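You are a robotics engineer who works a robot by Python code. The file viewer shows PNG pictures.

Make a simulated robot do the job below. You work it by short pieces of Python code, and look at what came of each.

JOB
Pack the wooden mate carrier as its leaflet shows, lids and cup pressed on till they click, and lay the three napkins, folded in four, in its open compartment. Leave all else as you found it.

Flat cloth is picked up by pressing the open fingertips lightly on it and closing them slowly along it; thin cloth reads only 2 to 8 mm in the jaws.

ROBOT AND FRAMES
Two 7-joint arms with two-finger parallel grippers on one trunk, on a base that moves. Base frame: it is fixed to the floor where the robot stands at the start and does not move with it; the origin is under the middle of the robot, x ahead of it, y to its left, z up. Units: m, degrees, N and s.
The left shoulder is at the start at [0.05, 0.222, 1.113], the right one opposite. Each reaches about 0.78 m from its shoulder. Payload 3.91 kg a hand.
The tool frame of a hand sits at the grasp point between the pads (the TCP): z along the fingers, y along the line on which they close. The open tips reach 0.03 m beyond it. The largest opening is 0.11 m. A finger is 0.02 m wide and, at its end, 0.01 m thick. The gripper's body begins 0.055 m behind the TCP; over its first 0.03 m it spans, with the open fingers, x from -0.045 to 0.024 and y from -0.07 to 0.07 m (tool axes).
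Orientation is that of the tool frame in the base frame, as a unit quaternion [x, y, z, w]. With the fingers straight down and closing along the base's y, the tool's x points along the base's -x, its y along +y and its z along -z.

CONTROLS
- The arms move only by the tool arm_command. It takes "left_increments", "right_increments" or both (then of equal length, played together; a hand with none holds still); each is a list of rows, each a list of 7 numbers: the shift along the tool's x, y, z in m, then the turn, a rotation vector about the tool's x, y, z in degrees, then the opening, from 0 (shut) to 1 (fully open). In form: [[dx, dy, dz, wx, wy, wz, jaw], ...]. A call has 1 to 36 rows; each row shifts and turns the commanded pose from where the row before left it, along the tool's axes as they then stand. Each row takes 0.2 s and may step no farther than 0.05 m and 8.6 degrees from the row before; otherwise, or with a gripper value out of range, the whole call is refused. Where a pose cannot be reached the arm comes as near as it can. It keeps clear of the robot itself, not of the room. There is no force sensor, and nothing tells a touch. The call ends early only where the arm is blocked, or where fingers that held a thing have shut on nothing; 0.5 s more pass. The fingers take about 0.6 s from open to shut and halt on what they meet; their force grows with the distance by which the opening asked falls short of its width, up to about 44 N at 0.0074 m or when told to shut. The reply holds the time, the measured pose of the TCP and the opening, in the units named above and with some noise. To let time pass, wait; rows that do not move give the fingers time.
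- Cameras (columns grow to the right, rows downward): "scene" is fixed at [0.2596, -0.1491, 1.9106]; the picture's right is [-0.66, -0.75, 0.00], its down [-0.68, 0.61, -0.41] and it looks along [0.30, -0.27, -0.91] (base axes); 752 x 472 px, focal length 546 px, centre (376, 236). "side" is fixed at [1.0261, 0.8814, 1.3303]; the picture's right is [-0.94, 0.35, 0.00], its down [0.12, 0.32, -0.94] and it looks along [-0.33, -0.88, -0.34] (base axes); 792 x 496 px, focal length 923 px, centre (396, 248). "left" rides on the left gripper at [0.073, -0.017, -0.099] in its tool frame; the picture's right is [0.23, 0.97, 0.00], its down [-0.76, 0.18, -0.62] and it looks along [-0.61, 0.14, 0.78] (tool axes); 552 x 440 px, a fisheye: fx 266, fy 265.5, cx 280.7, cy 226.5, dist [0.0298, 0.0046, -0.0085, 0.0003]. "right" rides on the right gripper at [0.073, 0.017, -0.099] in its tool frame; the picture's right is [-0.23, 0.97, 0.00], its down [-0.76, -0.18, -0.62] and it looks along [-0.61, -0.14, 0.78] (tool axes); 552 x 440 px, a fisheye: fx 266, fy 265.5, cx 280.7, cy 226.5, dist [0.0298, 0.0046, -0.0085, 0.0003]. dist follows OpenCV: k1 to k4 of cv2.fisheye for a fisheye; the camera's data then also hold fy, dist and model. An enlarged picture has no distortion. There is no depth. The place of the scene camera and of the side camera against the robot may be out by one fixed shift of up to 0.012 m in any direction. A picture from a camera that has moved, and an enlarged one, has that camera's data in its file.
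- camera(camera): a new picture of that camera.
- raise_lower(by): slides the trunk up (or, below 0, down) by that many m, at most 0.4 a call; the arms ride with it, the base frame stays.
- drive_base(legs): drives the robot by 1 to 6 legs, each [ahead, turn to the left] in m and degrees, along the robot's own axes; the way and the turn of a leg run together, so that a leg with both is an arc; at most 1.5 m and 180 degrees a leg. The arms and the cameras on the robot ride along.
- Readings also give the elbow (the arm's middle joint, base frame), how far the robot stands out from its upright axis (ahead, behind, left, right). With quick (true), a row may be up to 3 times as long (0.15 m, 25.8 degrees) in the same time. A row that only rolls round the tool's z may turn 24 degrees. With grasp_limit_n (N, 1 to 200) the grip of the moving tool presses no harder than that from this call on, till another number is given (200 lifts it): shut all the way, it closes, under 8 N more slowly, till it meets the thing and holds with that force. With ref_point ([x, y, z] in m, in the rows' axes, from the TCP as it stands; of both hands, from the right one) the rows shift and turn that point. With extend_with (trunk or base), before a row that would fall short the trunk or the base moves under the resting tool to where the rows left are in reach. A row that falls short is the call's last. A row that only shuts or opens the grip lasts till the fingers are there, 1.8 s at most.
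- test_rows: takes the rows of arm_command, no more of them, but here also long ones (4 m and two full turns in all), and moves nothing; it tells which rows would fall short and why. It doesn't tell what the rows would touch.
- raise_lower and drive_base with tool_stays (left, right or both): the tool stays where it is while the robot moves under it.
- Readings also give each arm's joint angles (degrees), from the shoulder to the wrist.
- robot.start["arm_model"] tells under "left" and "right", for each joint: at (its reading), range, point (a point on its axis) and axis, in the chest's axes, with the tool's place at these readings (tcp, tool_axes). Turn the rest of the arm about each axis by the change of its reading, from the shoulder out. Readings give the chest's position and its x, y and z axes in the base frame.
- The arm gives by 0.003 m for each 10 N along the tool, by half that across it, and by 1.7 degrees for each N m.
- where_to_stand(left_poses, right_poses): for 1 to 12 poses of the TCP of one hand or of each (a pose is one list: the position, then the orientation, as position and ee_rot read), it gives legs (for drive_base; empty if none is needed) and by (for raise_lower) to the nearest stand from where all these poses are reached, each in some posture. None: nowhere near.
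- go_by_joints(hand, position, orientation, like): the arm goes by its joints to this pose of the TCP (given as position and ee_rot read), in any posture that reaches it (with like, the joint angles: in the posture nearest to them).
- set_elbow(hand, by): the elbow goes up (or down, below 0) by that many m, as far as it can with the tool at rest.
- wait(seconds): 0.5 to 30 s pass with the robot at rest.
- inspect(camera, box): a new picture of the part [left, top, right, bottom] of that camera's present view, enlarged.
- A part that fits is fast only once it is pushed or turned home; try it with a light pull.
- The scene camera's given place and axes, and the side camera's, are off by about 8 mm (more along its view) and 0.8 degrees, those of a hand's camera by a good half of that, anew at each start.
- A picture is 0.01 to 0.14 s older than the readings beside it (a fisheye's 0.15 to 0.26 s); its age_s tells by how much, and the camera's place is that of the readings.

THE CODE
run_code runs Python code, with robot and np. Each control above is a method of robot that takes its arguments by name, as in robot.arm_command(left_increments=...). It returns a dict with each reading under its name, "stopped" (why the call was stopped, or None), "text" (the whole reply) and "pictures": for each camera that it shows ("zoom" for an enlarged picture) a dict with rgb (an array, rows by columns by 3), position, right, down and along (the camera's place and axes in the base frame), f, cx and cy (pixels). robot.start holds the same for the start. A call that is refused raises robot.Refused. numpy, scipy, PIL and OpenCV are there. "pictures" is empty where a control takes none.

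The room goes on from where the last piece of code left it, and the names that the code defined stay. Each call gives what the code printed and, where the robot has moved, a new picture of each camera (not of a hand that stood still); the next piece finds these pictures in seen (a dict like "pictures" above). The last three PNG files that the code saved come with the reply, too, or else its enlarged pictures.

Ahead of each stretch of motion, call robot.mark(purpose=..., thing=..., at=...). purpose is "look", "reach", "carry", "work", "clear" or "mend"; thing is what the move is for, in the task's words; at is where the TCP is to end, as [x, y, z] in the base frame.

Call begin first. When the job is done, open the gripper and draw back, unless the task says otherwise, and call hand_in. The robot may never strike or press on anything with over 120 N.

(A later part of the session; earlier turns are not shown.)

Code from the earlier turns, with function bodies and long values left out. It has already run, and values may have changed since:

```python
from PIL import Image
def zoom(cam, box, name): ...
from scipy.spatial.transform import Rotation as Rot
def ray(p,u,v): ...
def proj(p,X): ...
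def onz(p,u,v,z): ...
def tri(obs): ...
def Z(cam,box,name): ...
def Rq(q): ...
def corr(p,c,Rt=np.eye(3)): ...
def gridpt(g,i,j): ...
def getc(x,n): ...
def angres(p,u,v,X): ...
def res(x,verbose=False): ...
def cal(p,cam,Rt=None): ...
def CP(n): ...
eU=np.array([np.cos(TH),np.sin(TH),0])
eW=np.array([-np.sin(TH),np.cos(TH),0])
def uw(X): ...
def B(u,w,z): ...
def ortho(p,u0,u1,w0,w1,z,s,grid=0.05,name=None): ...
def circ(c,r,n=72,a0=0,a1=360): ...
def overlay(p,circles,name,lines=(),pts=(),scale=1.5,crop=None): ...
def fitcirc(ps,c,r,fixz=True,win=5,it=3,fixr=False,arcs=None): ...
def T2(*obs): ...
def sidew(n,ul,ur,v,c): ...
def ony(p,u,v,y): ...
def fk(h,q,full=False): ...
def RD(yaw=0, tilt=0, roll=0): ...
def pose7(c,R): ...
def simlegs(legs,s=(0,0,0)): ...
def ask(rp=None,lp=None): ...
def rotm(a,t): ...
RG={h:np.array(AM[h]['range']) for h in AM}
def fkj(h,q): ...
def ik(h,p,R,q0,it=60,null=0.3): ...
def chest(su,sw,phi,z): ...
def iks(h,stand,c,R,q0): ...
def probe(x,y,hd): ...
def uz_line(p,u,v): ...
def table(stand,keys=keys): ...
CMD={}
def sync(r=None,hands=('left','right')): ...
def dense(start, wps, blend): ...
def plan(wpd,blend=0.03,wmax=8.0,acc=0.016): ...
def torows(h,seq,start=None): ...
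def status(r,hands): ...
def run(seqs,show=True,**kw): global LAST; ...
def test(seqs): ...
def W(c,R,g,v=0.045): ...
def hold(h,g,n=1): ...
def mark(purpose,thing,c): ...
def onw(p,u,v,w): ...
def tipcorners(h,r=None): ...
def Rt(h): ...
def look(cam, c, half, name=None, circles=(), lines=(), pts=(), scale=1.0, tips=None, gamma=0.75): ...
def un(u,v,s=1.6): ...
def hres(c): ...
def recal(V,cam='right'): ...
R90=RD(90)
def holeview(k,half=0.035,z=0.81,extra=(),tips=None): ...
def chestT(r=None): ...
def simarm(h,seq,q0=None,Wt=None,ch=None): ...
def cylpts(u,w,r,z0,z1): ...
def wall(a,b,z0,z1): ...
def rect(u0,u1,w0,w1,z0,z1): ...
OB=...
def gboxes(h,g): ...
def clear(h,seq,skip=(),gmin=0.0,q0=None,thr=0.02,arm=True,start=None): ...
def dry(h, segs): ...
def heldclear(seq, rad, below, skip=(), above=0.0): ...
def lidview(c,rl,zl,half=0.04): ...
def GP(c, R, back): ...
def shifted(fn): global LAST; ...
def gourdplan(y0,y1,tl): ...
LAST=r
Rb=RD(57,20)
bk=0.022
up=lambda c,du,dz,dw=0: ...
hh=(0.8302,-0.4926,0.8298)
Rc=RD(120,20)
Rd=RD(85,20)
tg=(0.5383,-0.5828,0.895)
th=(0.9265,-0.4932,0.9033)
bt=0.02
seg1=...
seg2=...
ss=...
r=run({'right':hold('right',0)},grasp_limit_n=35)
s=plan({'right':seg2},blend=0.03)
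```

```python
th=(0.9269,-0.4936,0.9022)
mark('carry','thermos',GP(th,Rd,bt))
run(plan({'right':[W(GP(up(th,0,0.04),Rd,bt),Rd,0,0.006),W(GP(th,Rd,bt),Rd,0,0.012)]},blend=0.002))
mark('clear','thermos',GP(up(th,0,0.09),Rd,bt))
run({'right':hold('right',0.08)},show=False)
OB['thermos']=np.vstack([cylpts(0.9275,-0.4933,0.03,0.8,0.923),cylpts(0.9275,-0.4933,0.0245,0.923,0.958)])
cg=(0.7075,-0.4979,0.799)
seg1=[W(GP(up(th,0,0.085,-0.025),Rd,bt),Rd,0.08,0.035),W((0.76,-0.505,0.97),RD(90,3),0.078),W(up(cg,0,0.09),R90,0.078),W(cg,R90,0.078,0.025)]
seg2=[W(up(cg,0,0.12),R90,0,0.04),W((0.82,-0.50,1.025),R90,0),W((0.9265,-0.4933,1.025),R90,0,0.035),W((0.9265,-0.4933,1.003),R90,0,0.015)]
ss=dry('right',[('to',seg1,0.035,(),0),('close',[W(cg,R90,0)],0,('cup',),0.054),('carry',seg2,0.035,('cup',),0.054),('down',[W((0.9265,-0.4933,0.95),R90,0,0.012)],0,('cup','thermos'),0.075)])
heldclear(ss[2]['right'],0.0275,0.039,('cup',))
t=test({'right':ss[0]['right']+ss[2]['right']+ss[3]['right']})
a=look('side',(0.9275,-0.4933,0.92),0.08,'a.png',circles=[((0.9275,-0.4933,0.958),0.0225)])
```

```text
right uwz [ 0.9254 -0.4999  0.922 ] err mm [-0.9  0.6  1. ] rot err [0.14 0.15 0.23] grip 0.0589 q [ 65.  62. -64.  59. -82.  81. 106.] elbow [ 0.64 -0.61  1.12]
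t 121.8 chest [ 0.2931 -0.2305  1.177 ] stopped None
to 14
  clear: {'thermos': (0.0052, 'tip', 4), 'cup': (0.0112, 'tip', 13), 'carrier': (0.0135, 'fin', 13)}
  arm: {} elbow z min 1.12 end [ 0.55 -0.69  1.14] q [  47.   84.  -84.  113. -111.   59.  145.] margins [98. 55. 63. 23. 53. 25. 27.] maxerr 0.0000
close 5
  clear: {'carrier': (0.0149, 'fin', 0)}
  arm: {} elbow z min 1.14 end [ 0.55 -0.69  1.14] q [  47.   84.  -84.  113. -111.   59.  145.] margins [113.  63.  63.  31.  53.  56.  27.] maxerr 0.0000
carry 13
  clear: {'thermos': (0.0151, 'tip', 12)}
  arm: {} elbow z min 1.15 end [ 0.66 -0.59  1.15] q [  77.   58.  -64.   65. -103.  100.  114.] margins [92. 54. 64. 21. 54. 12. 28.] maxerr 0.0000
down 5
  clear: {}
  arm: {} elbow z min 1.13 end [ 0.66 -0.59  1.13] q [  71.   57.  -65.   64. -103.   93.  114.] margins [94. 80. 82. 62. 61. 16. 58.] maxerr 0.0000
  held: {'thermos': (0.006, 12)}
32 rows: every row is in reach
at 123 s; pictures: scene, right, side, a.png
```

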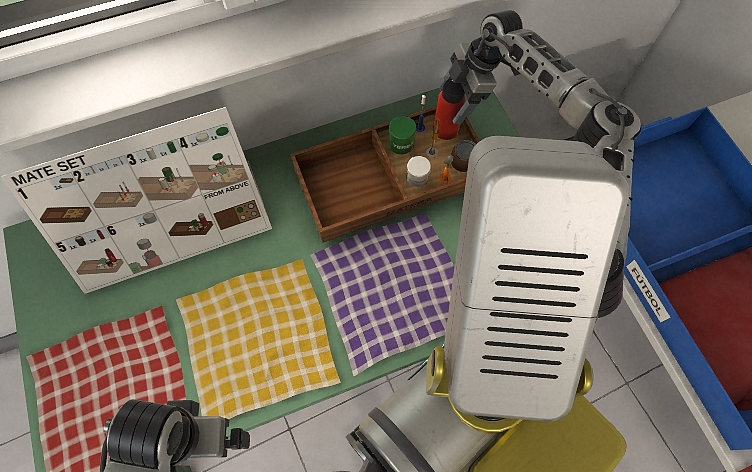

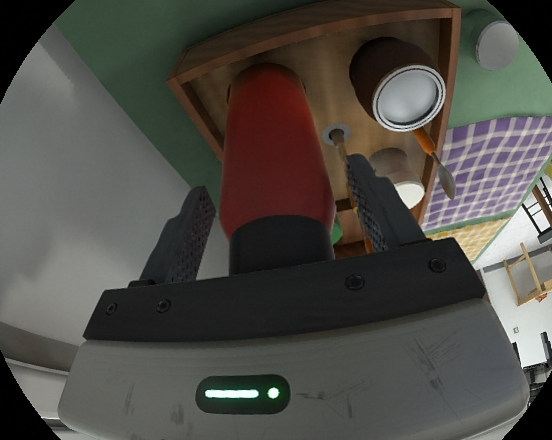

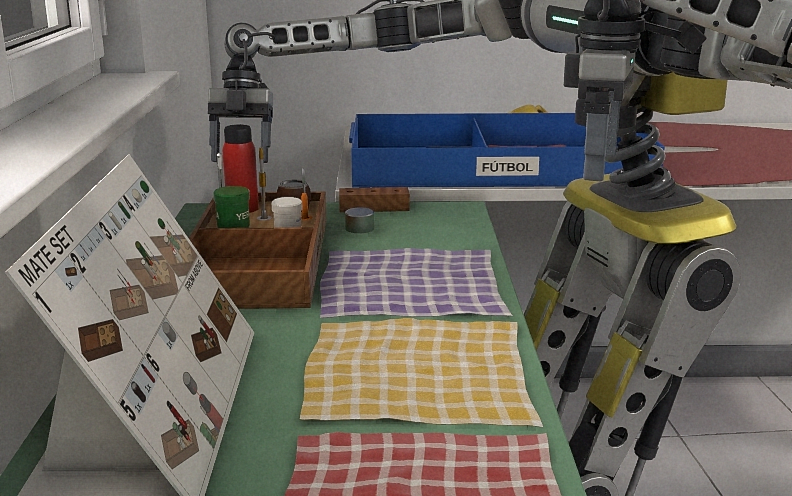

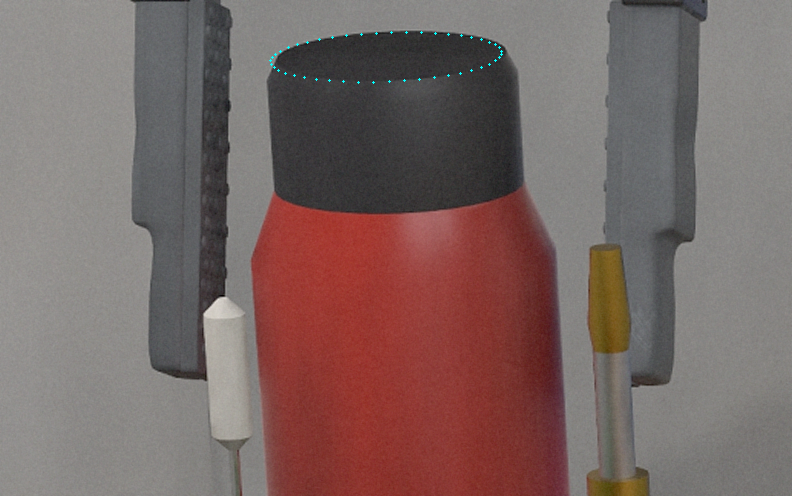

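```python
seg1=[W(GP(up(th,0,0.105,-0.025),Rd,bt),Rd,0.08,0.04),W((0.76,-0.505,0.985),RD(90,3),0.078),W(up(cg,0,0.09),R90,0.078),W(cg,R90,0.078,0.025)]
s=plan({'right':seg1},blend=0.035); clear('right',s['right'])
mark('reach','cup',cg); run(s)
Vq=look('scene',(0.9275,-0.4933,0.958),0.05); Vq2=look('side',(0.9275,-0.4933,0.958),0.05)
TT=fitcirc([Vq,Vq2],(0.9268,-0.4933,0.958),0.0225,fixz=False,win=6); print('thermos top',TT)
overlay(Vq,[(TT[0],TT[1]),((*TT[0][:2],0.9555),0.0245),((*TT[0][:2],0.93),0.0245)],'t.png',scale=1)
r=run({'right':hold('right',0)},grasp_limit_n=200)
assert 0.049<r['right_grip_width']<0.056
mark('carry','cup',(0.9262,-0.4933,1.003))
s=plan({'right':[W(up(cg,0,0.12),R90,0,0.04),W((0.82,-0.50,1.025),R90,0),W((0.9262,-0.4933,1.025),R90,0,0.035),W((0.9262,-0.4933,1.003),R90,0,0.015)]},blend=0.03); assert max(x[2] for x in s['right'])==0
run(s)
Vs=lidview((TT[0][0],TT[0][1],0.975),0.0254,0.9977,half=0.045)
print('cup scene+side',fitcirc([Vs[0],Vs[1]],(0.927,-0.4933,0.9977),0.0254,fixz=False,win=6,arcs=[(75,200),(0,357)]))
print('cup hand',fitcirc([Vs[2]],(0.9265,-0.4933,0.9977),0.0254,win=8))
overlay(Vq,[(TT[0],TT[1]),((*TT[0][:2],0.9555),0.0245),((*TT[0][:2],0.93),0.0245)],'t.png',scale=1)
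```

```text
clear: {'thermos': (0.0096, 'tip', 0), 'cup': (0.0112, 'tip', 14), 'carrier': (0.0135, 'fin', 14)}
  arm: {} elbow z min 1.12 end [ 0.55 -0.69  1.14] q [  48.   84.  -84.  113. -111.   59.  145.] margins [96. 55. 63. 23. 53. 21. 27.] maxerr 0.0000
right uwz [ 0.7066 -0.4976  0.7988] err mm [-0.9  0.3 -0.2] rot err [ 0.13  0.19 -0.13] grip 0.08 q [  44.   84.  -80.  113. -110.   59.  145.] elbow [ 0.55 -0.69  1.14]
t 126.0 chest [ 0.2931 -0.2305  1.177 ] stopped None
thermos top (array([ 0.9264, -0.4929,  0.9583]), np.float64(0.022485407323490015), 0.45737477202653765)
right uwz [ 0.7065 -0.4977  0.7989] err mm [-1.   0.2 -0.1] rot err [ 0.13  0.19 -0.13] grip 0.0529 q [  44.   84.  -80.  113. -111.   59.  145.] elbow [ 0.55 -0.69  1.14]
t 126.9 chest [ 0.2931 -0.2305  1.177 ] stopped None
right uwz [ 0.9258 -0.4938  1.0028] err mm [-0.4 -0.5 -0.2] rot err [ 0.13  0.19 -0.13] grip 0.0529 q [  77.   58.  -64.   65. -103.  100.  114.] elbow [ 0.66 -0.59  1.15]
t 129.9 chest [ 0.2932 -0.2306  1.1774] stopped None
cup scene+side (array([ 0.926 , -0.493 ,  0.9986]), np.float64(0.025398705886238233), 0.5059264929687516)
cup hand (array([ 0.9253, -0.4933,  0.9977]), np.float64(0.025428827941107516), 0.33475312001619384)
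at 130 s; pictures: scene, right, side, b.png, c.png, t.png
```

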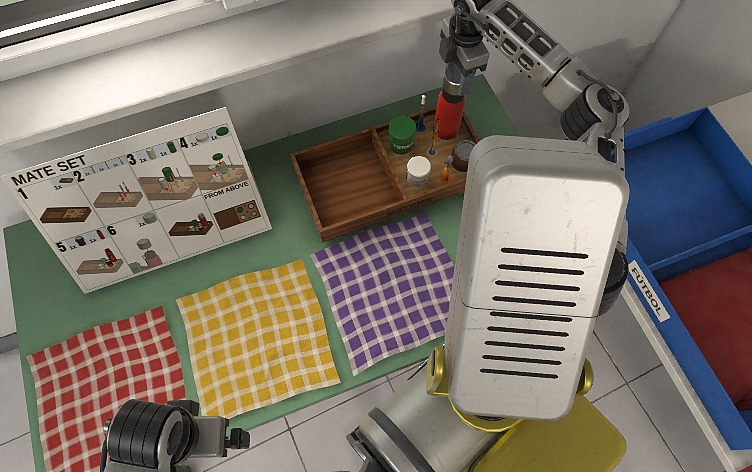

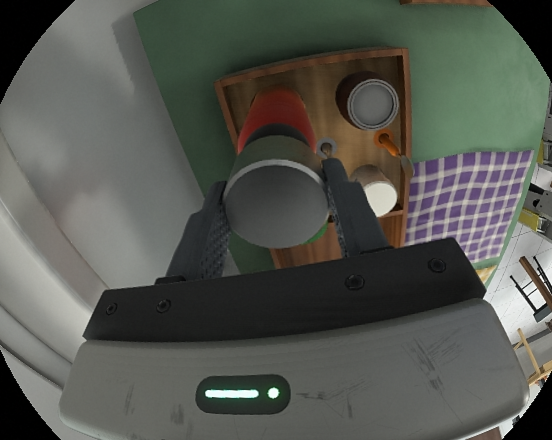

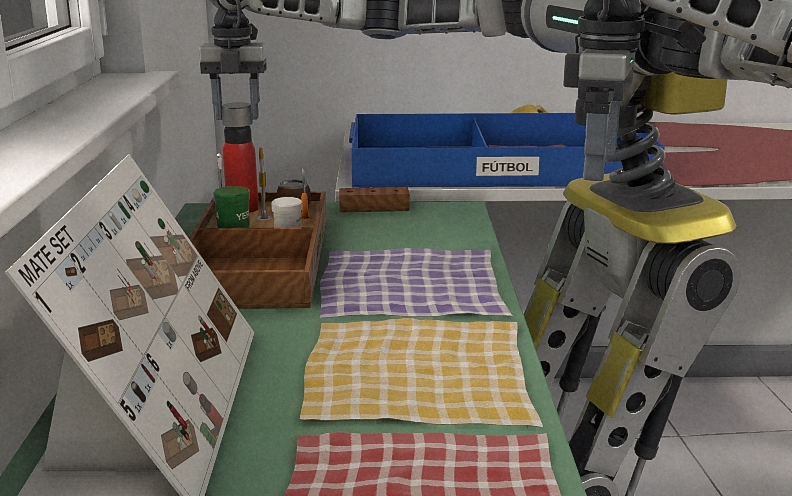

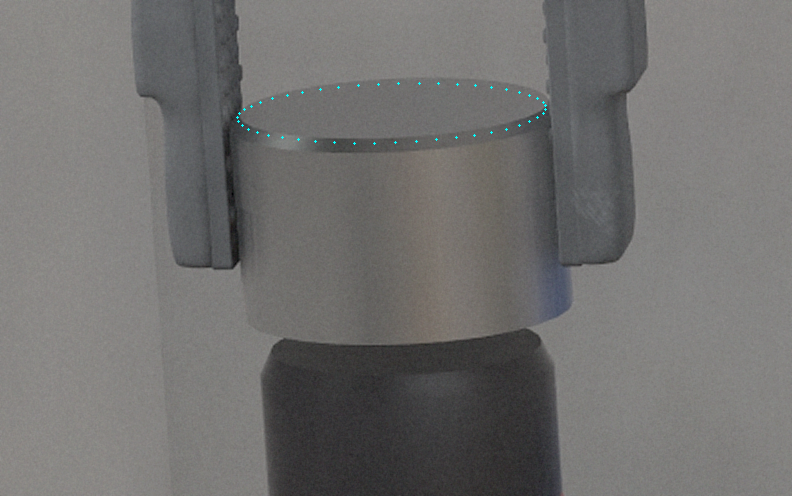

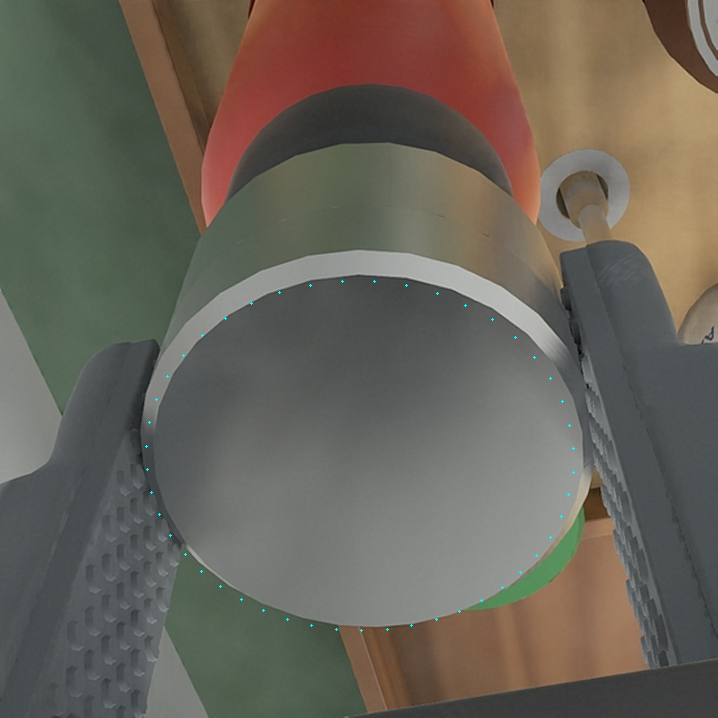

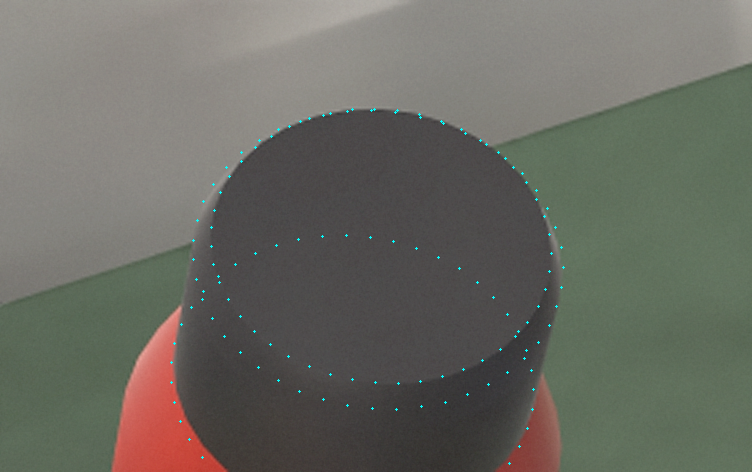

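```python
mark('work','cup',(0.9262,-0.4932,0.966))
run(plan({'right':[W((0.9264,-0.4932,0.99),R90,0,0.005),W((0.9264,-0.4932,0.9505),R90,0,0.007)]},blend=0.001))
cs=[((0.9264,-0.4929,0.9623),0.0254)]
a=look('side',(0.9264,-0.4929,0.935),0.08,'a.png',circles=cs)
zs=LAST['right_position'][2]; print(zs)
if zs<0.969:
    run(plan({'right':[W((0.9264,-0.4932,zs+0.007),R90,0,0.007)]}))
    a=look('side',(0.9264,-0.4929,0.935),0.08,'b.png',circles=cs)
```

```text
right uwz [ 0.9257 -0.4935  0.9759] err mm [-0.7 -0.3 25.4] rot err [ 0.48 -0.9  -0.2 ] grip 0.053 q [  73.   58.  -64.   64. -103.   95.  114.] elbow [ 0.66 -0.59  1.14]
t 132.0 chest [ 0.2886 -0.2294  1.1779] stopped None
0.9759
at 132 s; pictures: scene, right, left, side, a.png
```

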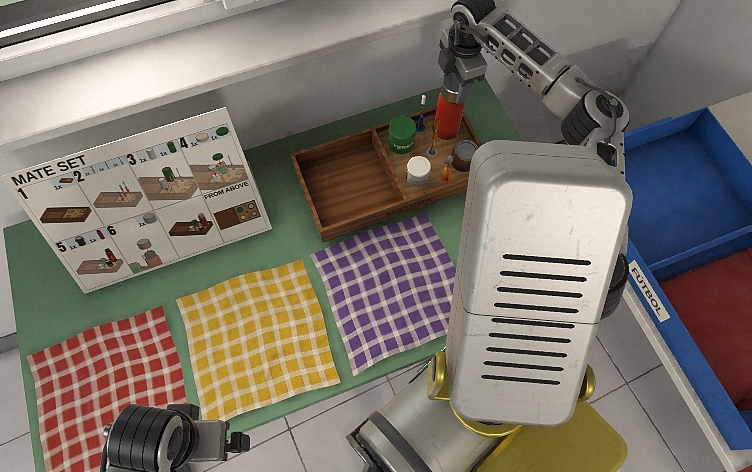

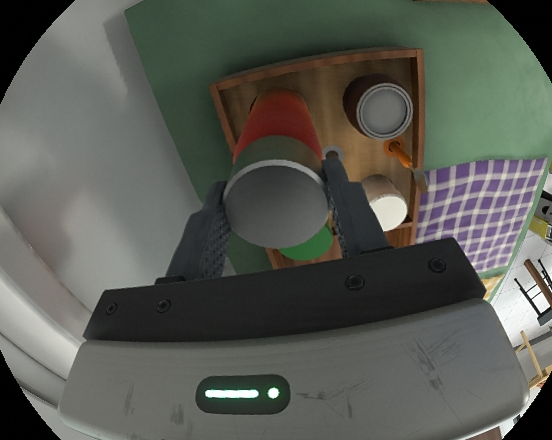

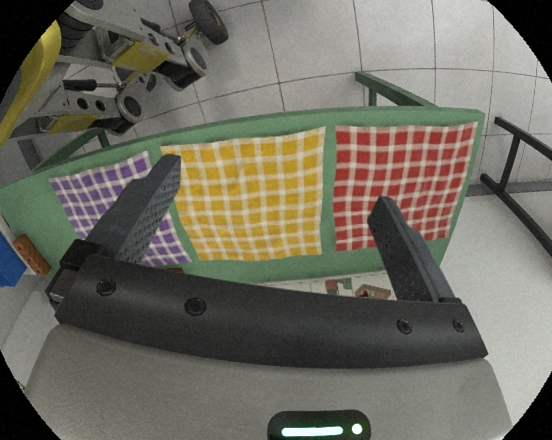

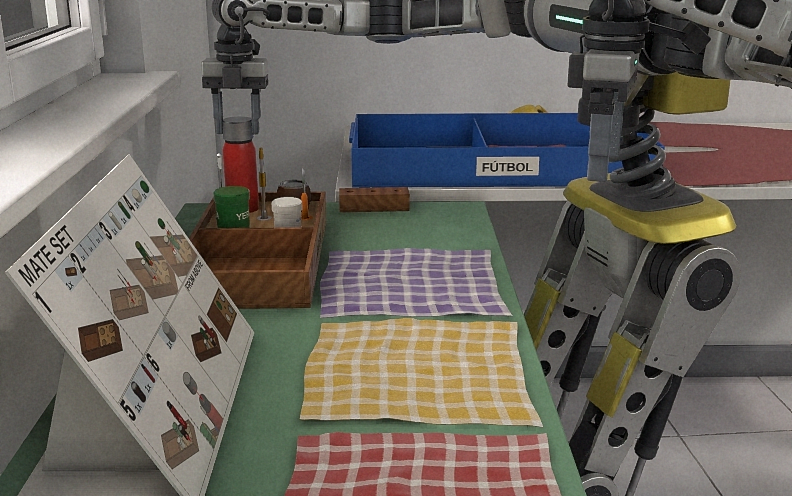

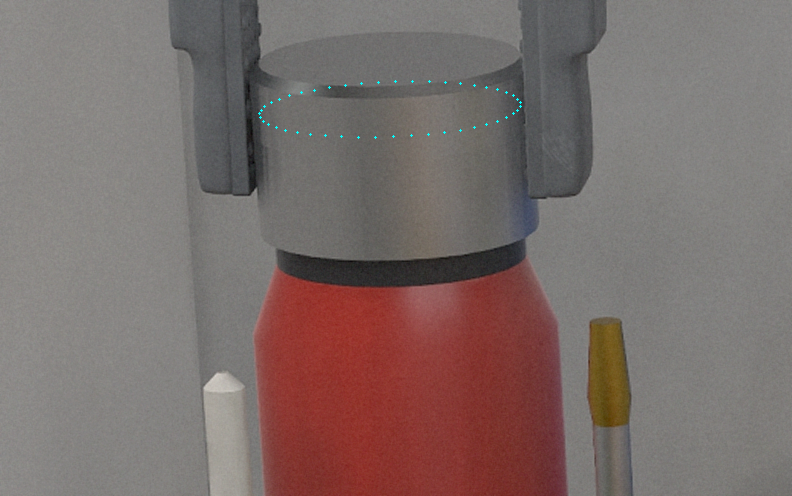

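```python
mark('work','cup',(0.9264,-0.4932,0.983))
run(plan({'right':[W((0.9264,-0.4932,zs+0.007),R90,0,0.01)]}))
a=look('side',(0.9264,-0.4929,0.935),0.08,'a.png',circles=cs)
p=robot.inspect(camera='scene',box=[180,205,225,240])['pictures']['zoom']; Image.fromarray((255*(p['rgb']/255.)**0.7).astype(np.uint8)).save('b.png')
p=robot.inspect(camera='side',box=[180,305,245,370])['pictures']['zoom']; Image.fromarray((255*(p['rgb']/255.)**0.7).astype(np.uint8)).save('c.png')
```

```text
right uwz [ 0.9262 -0.4932  0.9816] err mm [-0.2 -0.  -1.3] rot err [-0.04 -0.25 -0.13] grip 0.0529 q [  74.   58.  -64.   65. -103.   97.  115.] elbow [ 0.66 -0.59  1.14]
t 133.2 chest [ 0.2934 -0.2306  1.1772] stopped None
at 133 s; pictures: scene, right, left, side, a.png, b.png, c.png
```

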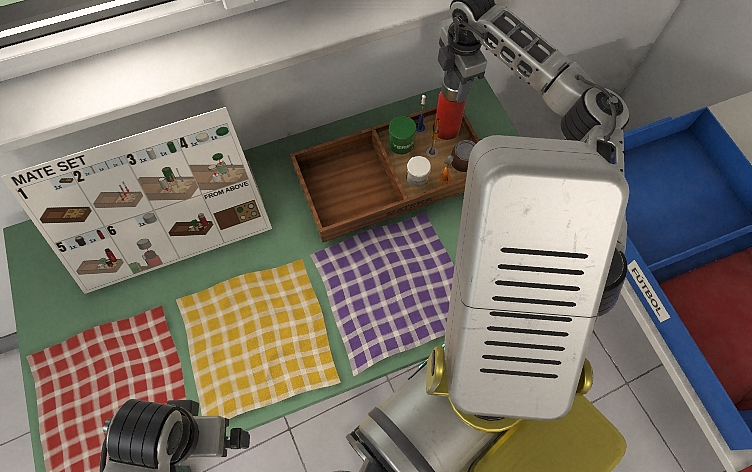

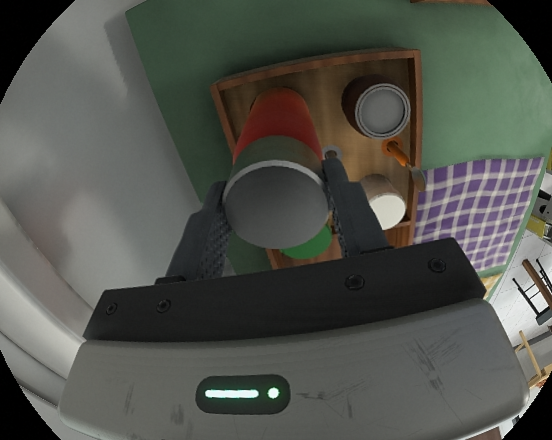

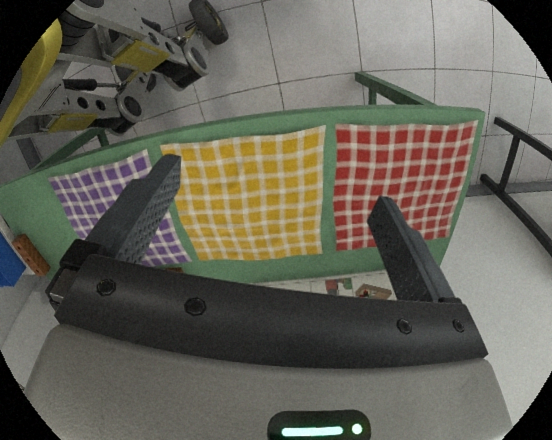

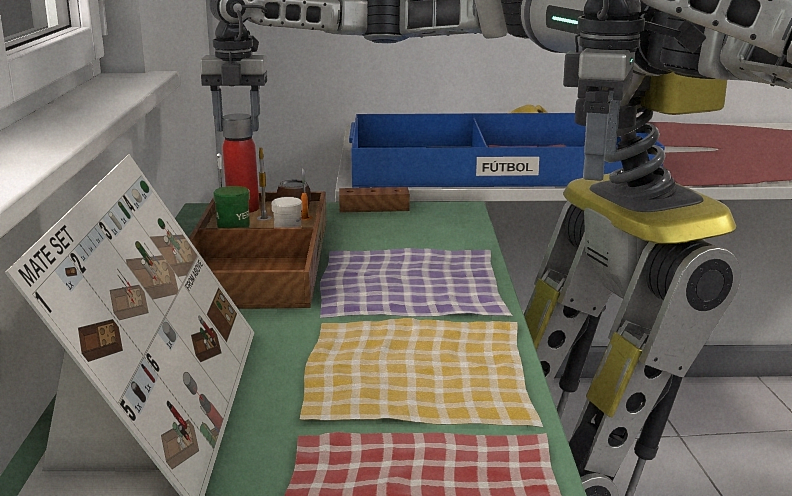

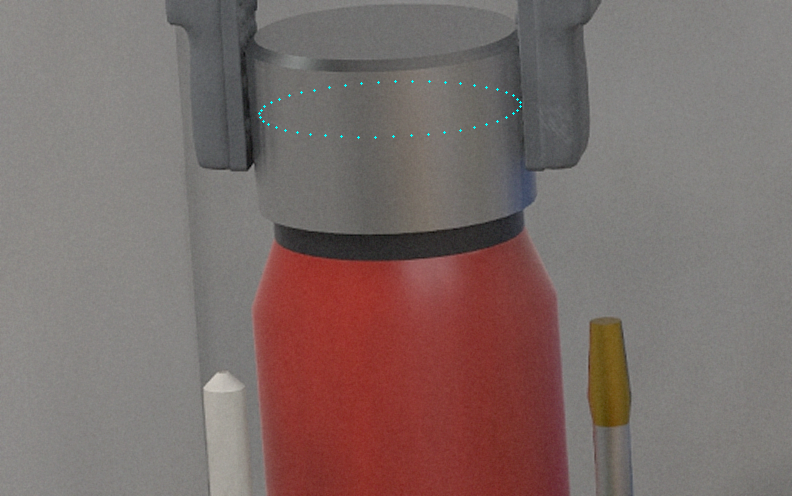

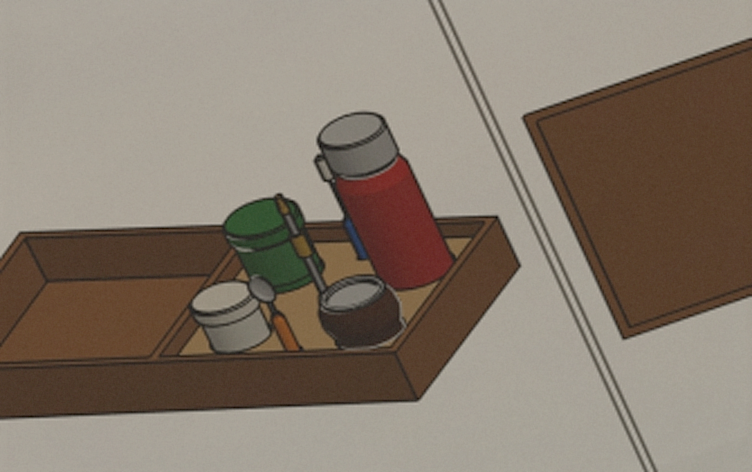

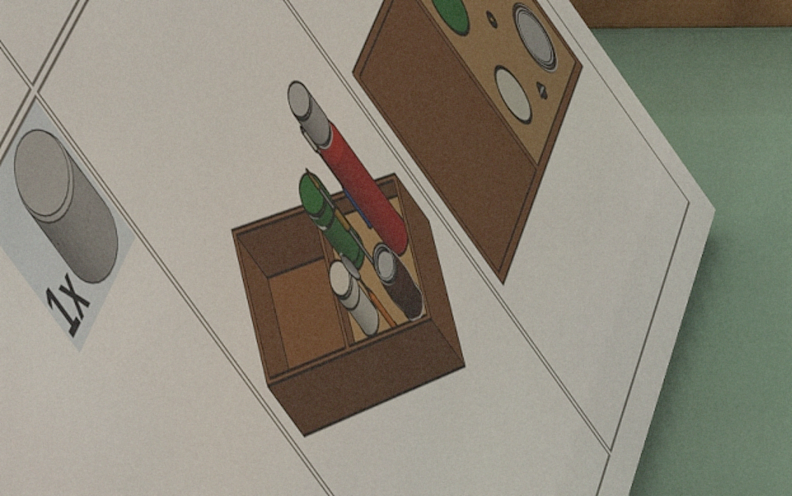

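```python
mark('clear','cup',(0.926,-0.4932,1.04))
s=plan({'right':[W((0.926,-0.4932,0.9765),R90,0,0.006)]})
run({'right':s['right']+[(s['right'][-1][0],R90,0.078/0.11)]*2})
OB.pop('cup'); OB['thermos']=np.vstack([cylpts(0.9268,-0.4933,0.03,0.8,0.923),cylpts(0.9268,-0.4933,0.0275,0.923,0.973)])
a=look('side',(0.55,0.225,0.762),0.09,'a.png'); b=look('side',(0.55,-0.08,0.762),0.09,'b.png')
pl=look('left',(0.62,0.22,0.76),0.2,'c.png',scale=1.6)
```

```text
right uwz [ 0.9252 -0.4937  0.9767] err mm [-0.8 -0.5  0.2] rot err [ 0.29  0.21 -0.13] grip 0.0779 q [  74.   58.  -64.   65. -102.   97.  114.] elbow [ 0.66 -0.59  1.14]
t 134.3 chest [ 0.2931 -0.2305  1.1775] stopped None
at 134 s; pictures: scene, right, side, a.png, b.png, c.png
```

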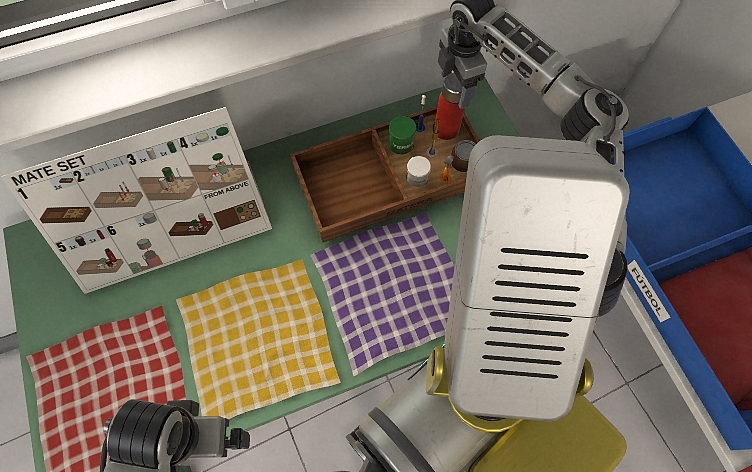

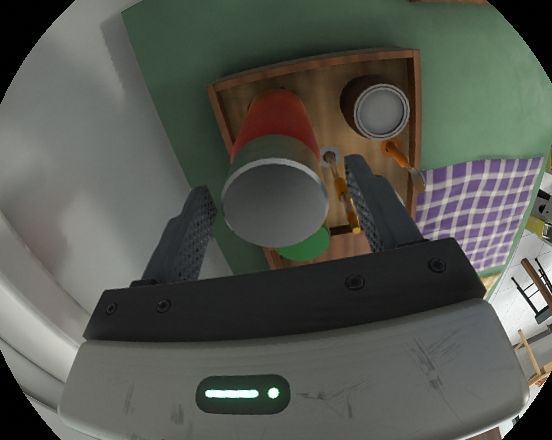

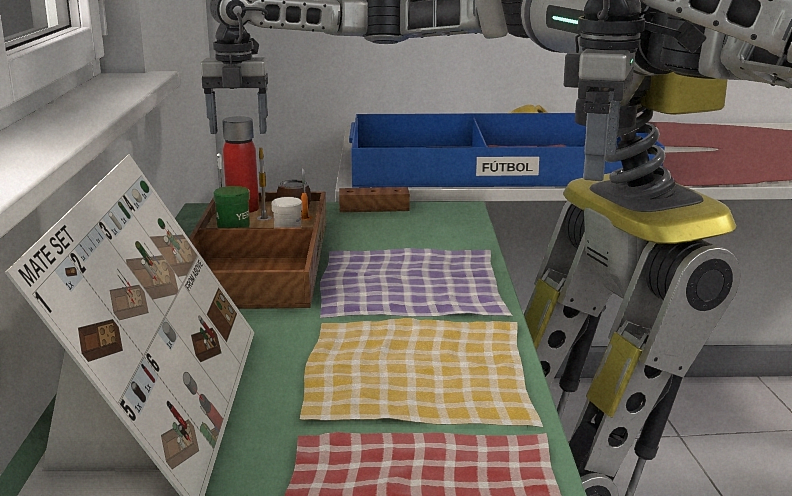

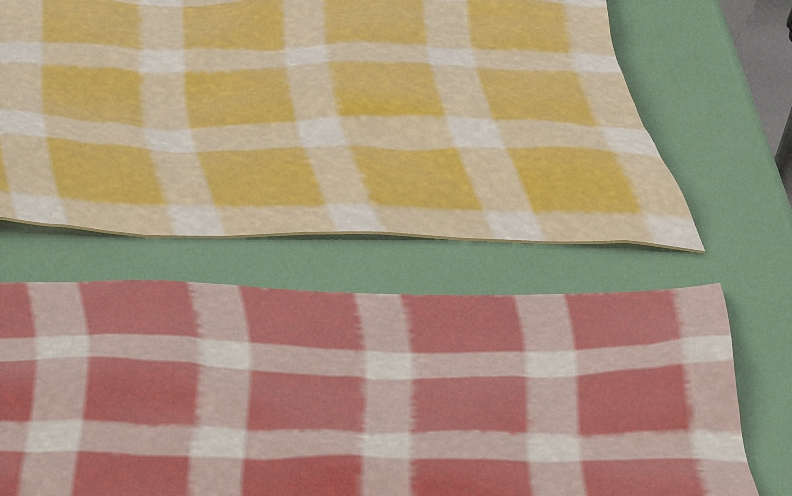

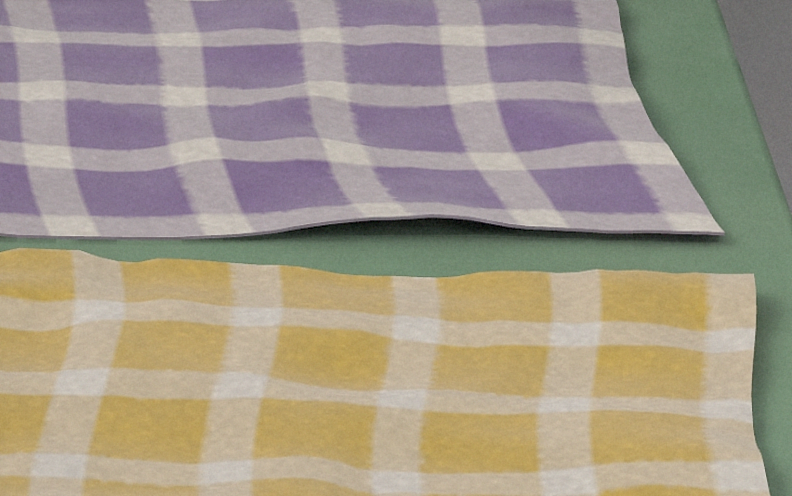

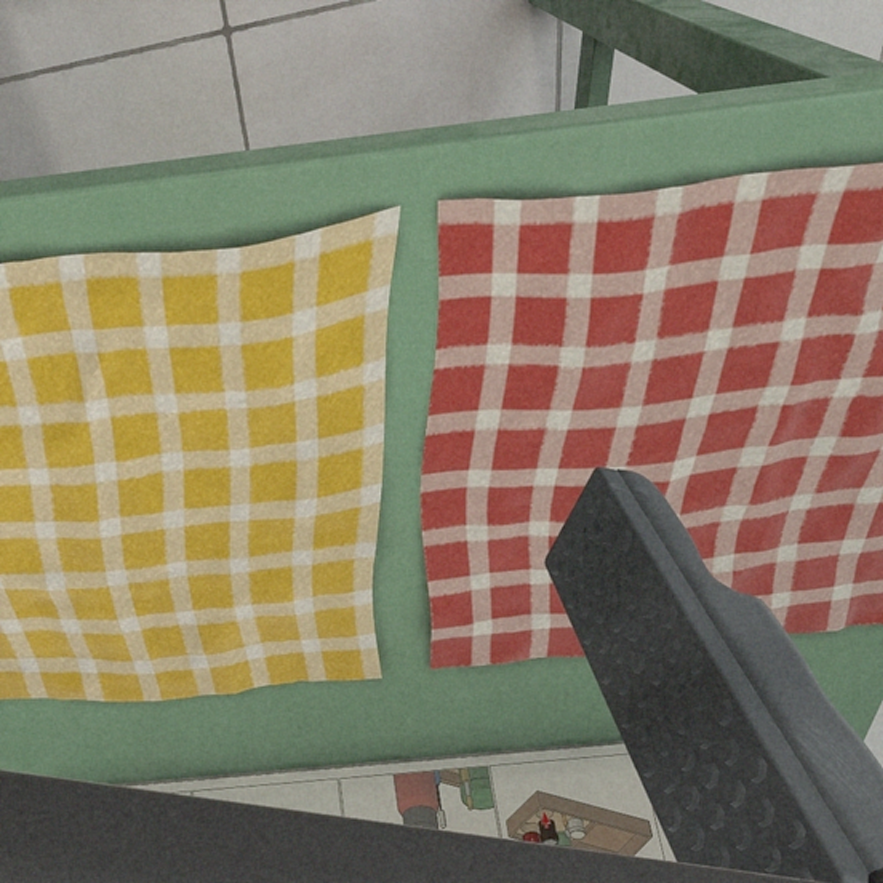

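```python
def stand_T(su,sw,phi): return B(su,sw,LAST['chest position'][2]),Rot.from_euler('z',phi-19.5,degrees=True).as_matrix()
def to_now(p,R,stand):
    cp,cR=chestT(); tp,tR=stand_T(*stand); M=cR@tR.T
    return cp+M@(p-tp),M@R
def seq_now(seq,stand): return [(*to_now(p,R,stand),j) for p,R,j in seq]
RL0=RD(0); RR0=RD(180)
def foldarc(u0,u1,wl,wr,Rl,Rr,zend=0.81,hmax=0.105,v=0.03,n=8):
    L=[];Rw=[]
    for k in range(1,n+1):
        a=np.pi*k/n; u=(u0+u1)/2-(u1-u0)/2*np.cos(a); z=0.79+hmax*np.sin(a)+(zend-0.79)*(k/n)**2
        t=k/n
        L.append(W((u,wl[0]+(wl[1]-wl[0])*t,z),Rl(t),0,v)); Rw.append(W((u,wr[0]+(wr[1]-wr[0])*t,z),Rr(t),0,v))
    return {'left':L,'right':Rw}
SP=(0.265,-0.235,0)
preL=(0.482,-0.113,0.87); preR=(0.483,-0.340,0.87)
pl_,Rl_=to_now(B(*preL),RL0,SP); pr_,Rr_=to_now(B(*preR),RR0,SP)
print(uw(pl_),uw(pr_))
sR=plan({'right':[W((0.926,-0.4932,1.04),R90,0.078,0.03),W((0.74,-0.40,1.02),RD(130),0.05),(pr_,Rr_,0.036/0.11,0.045)],
         'left':[(CMD['left'][0]*0.85+pl_*0.15,CMD['left'][1],0.9,0.03),(CMD['left'][0]*0.45+pl_*0.55+B(0.06,0,0.01),RD(5),0.6,0.045),(pl_,Rl_,0.036/0.11,0.045)]},blend=0.035)
clear('right',sR['right']); clear('left',sR['left'])
sv={h:CMD[h] for h in CMD}
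CMD['left']=[B(*preL),RL0,0.33]; CMD['right']=[B(*preR),RR0,0.33]
fa=foldarc(0.483,0.75,(-0.131,-0.131),(-0.322,-0.322),lambda t:RL0,lambda t:RR0)
sF=plan({'left':[W((0.482,-0.131,0.79),RL0,0)]+fa['left'],'right':[W((0.483,-0.322,0.79),RR0,0)]+fa['right']},blend=0.02)
clear('right',sF['right'],arm=False); clear('left',sF['left'],arm=False)
CMD.update(sv)
allseq={h:sR[h]+seq_now(sF[h],SP) for h in sR}
test(allseq)
for h in allseq:
    o=simarm(h,allseq[h]); Q=np.array([x[0] for x in o]); print(h,np.minimum(Q-RG[h][:,0],RG[h][:,1]-Q).min(0).round(),o[len(sR[h])-1][0].round(),o[-1][0].round(),[x[1][3].round(2) for x in o[len(sR[h])-1::6]])
```

```text
[ 0.4558 -0.0422  0.87  ] [ 0.5337 -0.2554  0.87  ]
  clear: {'thermos': (0.0107, 'tip', 1)}
  arm: {} elbow z min 1.03 end [ 0.66 -0.51  1.03] q [  55.   38.  -90.  140. -125.   97.  100.] margins [91. 61. 57.  2. 39. 10. 56.] maxerr 0.0000
  clear: {}
  arm: {} elbow z min 1.07 end [0.4  0.24 1.07] q [ 64.  42. -99. 142.  57. -90. 102.] margins [75. 56. 48.  0. 55. 10. 70.] maxerr 0.0179
  clear: {'carrier': (0.014, 'fin', 15)}
  clear: {'carrier': (0.014, 'fin', 15)}
35 rows: left hand would fall short: row 4, 11, 12, 13, 14, 15, 16, 17 (row 4: joint 4 at its end (1 is at the shoulder); short by 0.019 m and 4.0 degrees; another posture of the arm reaches the last pose; with extend_with the robot looks for a place from which the rows are in reach)
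right [91. 43. 51.  2. 29. 10. 56.] [  55.   38.  -90.  140. -125.   97.  100.] [  63.   20.  -82.   75. -114.   82.   55.] [array([ 0.66, -0.51,  1.03]), array([ 0.67, -0.49,  1.04]), array([ 0.69, -0.45,  1.07])]
left [75. 46. 42.  0. 55. 10. 70.] [ 64.  42. -99. 142.  57. -90. 102.] [ 68.  23. -91.  77.  73. -76.  55.] [array([0.4 , 0.24, 1.07]), array([0.42, 0.23, 1.08]), array([0.46, 0.21, 1.1 ])]
at 134 s; pictures: scene, side
```

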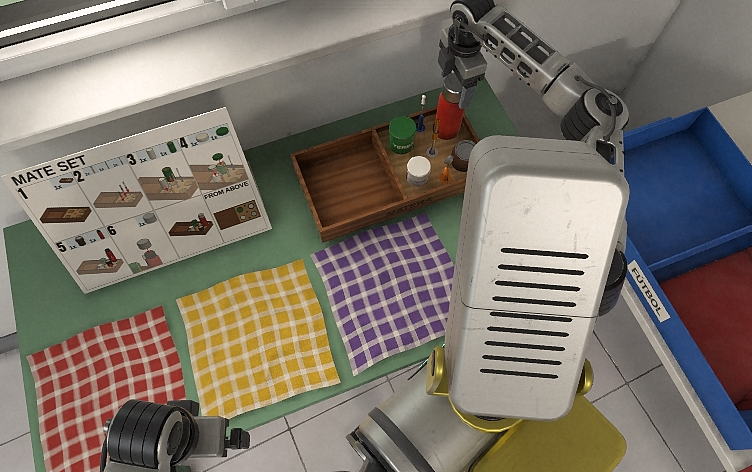

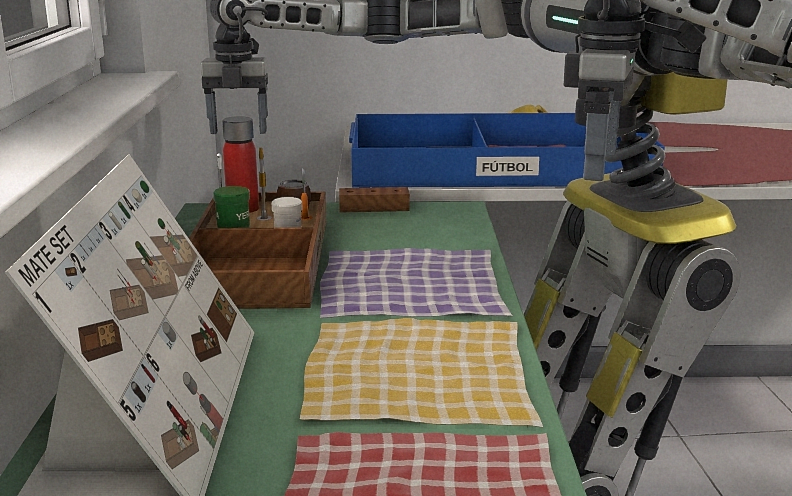

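```python
def RW(yaw,lean):
    # closing along u; lean>0: the wrist leans toward +w
    return Rot.from_rotvec(-eU*np.radians(lean)).as_matrix()@RD(yaw)
def TIP(c,R): return tuple(uw(B(*c)-R[:,2]*0.03))   # TCP for a fingertip point
assert uw(-RW(90,30)[:,2])[1]>0
def sidearc(ul,ur,wl,wr,lean=(0,25),zend=0.778,hmax=0.105,v=0.028,n=8,yl=-90,yr=90):
    out={'left':[],'right':[]}
    for k in range(1,n+1):
        t=k/n; a=np.pi*t; s=(1-np.cos(a))/2; z=0.76+hmax*np.sin(a)+(zend-0.76)*t**2; ln=lean[0]+(lean[1]-lean[0])*t
        for h,uu,ww,y in (('left',ul,wl,yl),('right',ur,wr,yr)):
            R=RW(y,ln); out[h].append(W(TIP((uu[0]+(uu[1]-uu[0])*t,ww[0]+(ww[1]-ww[0])*s,z),R),R,0,v))
    return out
RL=RD(-90)
G0=0.036
gl=(0.505,-0.358); gr=(0.7285,-0.361)
app={'right':[W((0.926,-0.4932,1.04),R90,0.078,0.03),W((0.80,-0.42,1.03),R90,0.05),W((gr[0],gr[1],0.90),R90,G0),W((*gr,0.795),R90,G0,0.025)],
     'left':[W((0.47,0.15,1.04),RD(-30),0.1,0.045),W((0.56,-0.08,0.93),RD(-65),0.06),W((0.51,-0.34,0.85),RL,G0),W((*gl,0.795),RL,G0,0.025)]}
sA=plan(app,blend=0.04)
for h in sA: clear(h,sA[h])
sv={h:CMD[h] for h in CMD}
CMD['left']=[B(0.523,gl[1],0.789),RL,0]; CMD['right']=[B(0.7105,gr[1],0.789),R90,0]
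sF=plan(sidearc((0.523,0.523),(0.7105,0.7105),(gl[1],-0.096),(gr[1],-0.098)),blend=0.02)
for h in sF: clear(h,sF[h],arm=False)
CMD.update(sv)
allseq={h:sA[h]+sF[h] for h in sA}
test(allseq)
sim={h:simarm(h,allseq[h]) for h in allseq}
for h,o in sim.items():
    Q=np.array([x[0] for x in o]); print(h,np.minimum(Q-RG[h][:,0],RG[h][:,1]-Q).min(0).round(),o[len(sA[h])-1][0].round(),o[-1][0].round(),[x[1][3].round(2) for x in o[len(sA[h])-1::6]])
def armgap(sim,seq):
    m=9
    for i in range(len(seq['left'])):
        S={h:np.vstack([np.linspace(sim[h][i][1][a],sim[h][i][1][b],8) for a,b in ((1,3),(3,5))]+[np.linspace(sim[h][i][1][5],uw(seq[h][i][0]),6)]) for h in sim}
        m=min(m,np.linalg.norm(S['left'][:,None]-S['right'][None],axis=2).min())
    return m
print('arm to arm',armgap(sim,allseq))
```

```text
clear: {'thermos': (0.0107, 'tip', 1), 'sugar': (0.0164, 'body', 20), 'carrier': (0.0135, 'fin', 19)}
  arm: {} elbow z min 1.07 end [ 0.62 -0.61  1.07] q [  48.   60.  -77.  109. -117.   75.  160.] margins [91. 78. 70. 26. 47. 10. 11.] maxerr 0.0000
  clear: {}
  arm: {} elbow z min 1.00 end [ 0.49 -0.06  1.  ] q [  48.  -23. -104.   82.   52.  -90.    1.] margins [ 76.   0.  42.   5.  56.  10. 155.] maxerr 0.0235
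  clear: {}
  clear: {}
36 rows: left hand would fall short: row 16, 17, 18, 19, 20, 21 (row 16: the arm would meet the robot's body; short by 0.005 m and 1.0 degrees; another posture of the arm reaches the last pose; with extend_with the robot looks for a place from which the rows are in reach)
right hand would fall short: row 28, 29, 30 (row 28: joint 6, 7 at its end (1 is at the shoulder); short by 0.005 m and 0.0 degrees; another posture of the arm reaches the last pose; with extend_with the robot looks for a place from which the rows are in reach)
right [91. 14. 70. 26. 33.  0.  0.] [  48.   60.  -77.  109. -117.   75.  160.] [  58.   -9.  -77.   49. -131.  107.  166.] [array([ 0.62, -0.61,  1.07]), array([ 0.66, -0.52,  1.04]), array([ 0.66, -0.33,  1.03])]
left [ 76.   0.  42.   5.  56.  10. 135.] [  48.  -23. -104.   82.   52.  -90.    1.] [ 45.  43. -83. 120.  64. -65. -37.] [array([ 0.49, -0.06,  1.  ]), array([0.51, 0.05, 1.01]), array([0.4 , 0.21, 1.02])]
arm to arm 0.17845903182514053
at 134 s; pictures: scene, side
```

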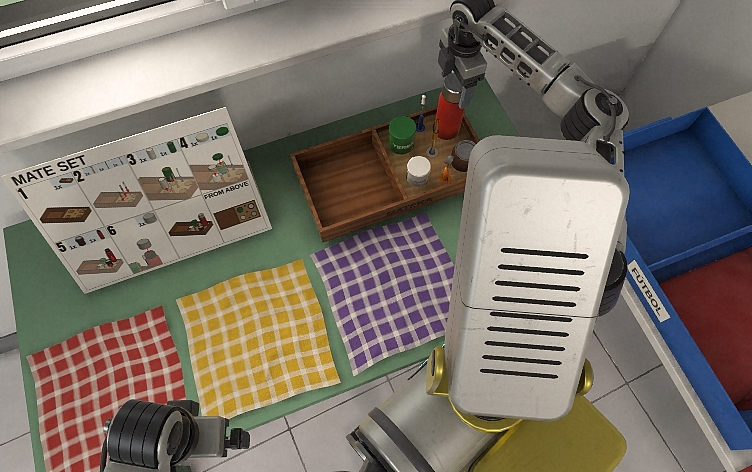

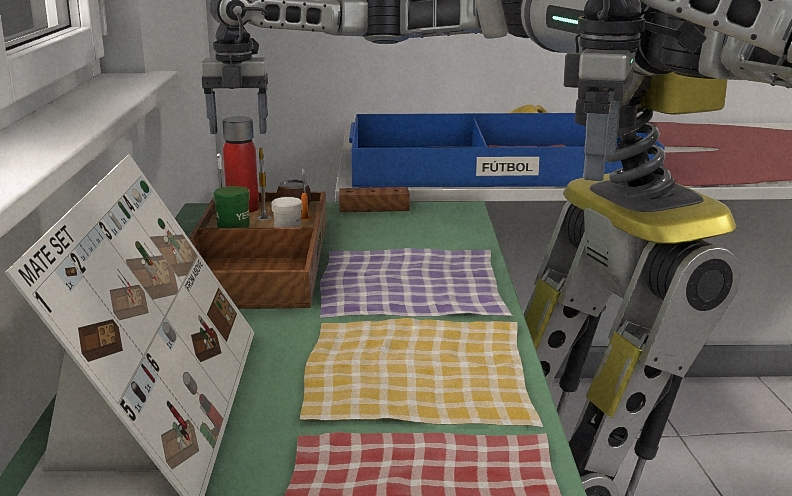

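```python
def RP(h,lean,dy=0):
    # closing along w; lean>0: the wrist leans away from the robot (+u)
    R=RD(180+dy) if h=='right' else RD(0+dy)
    return Rot.from_rotvec(eW*np.radians(lean)).as_matrix()@R
assert uw(-RP('left',20)[:,2])[0]>0
def LOW(c,R):
    # TCP such that the lowest edge of the fingertips lies at c
    s=-np.sign(R[2,0]) if abs(R[2,0])>0.03 else 0
    return tuple(uw(B(*c)-R[:,2]*0.03-R[:,0]*0.01*s))
def fwdarc(u0,u1,ws,leans,zend=0.778,hmax=0.105,v=0.028,n=8):
    out={h:[] for h in ws}
    for k in range(1,n+1):
        t=k/n; a=np.pi*t; s=(1-np.cos(a))/2; z=0.76+hmax*np.sin(a)+(zend-0.76)*t**2
        for h in ws:
            R=RP(h,leans[h][0]+(leans[h][1]-leans[h][0])*s); out[h].append(W(TIP((u0[h]+(u1[h]-u0[h])*s,ws[h][0]+(ws[h][1]-ws[h][0])*s,z),R),R,0,v))
    return out
Rl=RP('left',10); Rr=RP('right',25)
gl=(0.494,-0.116); gr=(0.494,-0.336)
app={'right':[W((0.926,-0.4932,1.04),R90,0.078,0.03),W((0.76,-0.40,1.01),RP('right',5,-50),0.05),W(LOW((gr[0]+0.04,gr[1],0.83),Rr),Rr,G0),W(LOW((*gr,0.766),Rr),Rr,G0,0.025)],
     'left':[W((0.47,0.13,1.04),RD(-15),0.1,0.045),W((0.53,-0.02,0.93),RP('left',5,-5),0.06),W(LOW((gl[0]+0.015,gl[1],0.82),Rl),Rl,G0),W(LOW((*gl,0.766),Rl),Rl,G0,0.025)]}
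sA=plan(app,blend=0.04)
for h in sA: clear(h,sA[h])
sv={h:CMD[h] for h in CMD}
CMD['left']=[B(*LOW((gl[0],gl[1]-0.018,0.759),Rl)),Rl,0]; CMD['right']=[B(*LOW((gr[0],gr[1]+0.018,0.759),Rr)),Rr,0]
sF=plan(fwdarc({'left':0.484,'right':0.485},{'left':0.75,'right':0.75},{'left':(-0.134,-0.136),'right':(-0.318,-0.32)},{'left':(10,0),'right':(25,0)}),blend=0.02)
for h in sF: clear(h,sF[h],arm=False)
CMD.update(sv)
allseq={h:sA[h]+sF[h] for h in sA}
test(allseq)
sim={h:simarm(h,allseq[h]) for h in allseq}
for h,o in sim.items():
    Q=np.array([x[0] for x in o]); print(h,np.minimum(Q-RG[h][:,0],RG[h][:,1]-Q).min(0).round(),o[len(sA[h])-1][0].round(),o[-1][0].round(),[x[1][3].round(2) for x in o[len(sA[h])-1::6]])
print('arm to arm',armgap(sim,allseq))
ortho(CP('s_nap'),0.44,0.80,-0.42,-0.02,0.762,0.0005,0.02,'o.png');
```

```text
clear: {'thermos': (0.0107, 'tip', 0)}
  arm: {} elbow z min 1.04 end [ 0.6  -0.62  1.04] q [  38.   58.  -86.  131. -112.   77.   91.] margins [91. 75. 61. 10. 52. 10. 56.] maxerr 0.0000
  clear: {}
  arm: {} elbow z min 1.03 end [0.47 0.16 1.03] q [  61.   21. -104.  117.   64.  -84.   81.] margins [75. 44. 43.  5. 56. 10. 91.] maxerr 0.0000
  clear: {'carrier': (0.014, 'fin', 14)}
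  clear: {'carrier': (0.014, 'fin', 14)}
35 rows: every row is in reach
right [91. 75. 61.  8. 48. 10. 56.] [  38.   58.  -86.  131. -112.   77.   91.] [  53.   53.  -77.  104. -116.   79.   71.] [array([ 0.6 , -0.62,  1.04]), array([ 0.63, -0.61,  1.08]), array([ 0.64, -0.59,  1.08])]
left [75. 18. 43.  5. 56. 10. 89.] [  61.   21. -104.  117.   64.  -84.   81.] [ 68.  -5. -93.  57.  72. -77.  44.] [array([0.47, 0.16, 1.03]), array([0.51, 0.14, 1.08]), array([0.54, 0.08, 1.09])]
arm to arm 0.18394682575275437
at 134 s; pictures: scene, side, o.png
```

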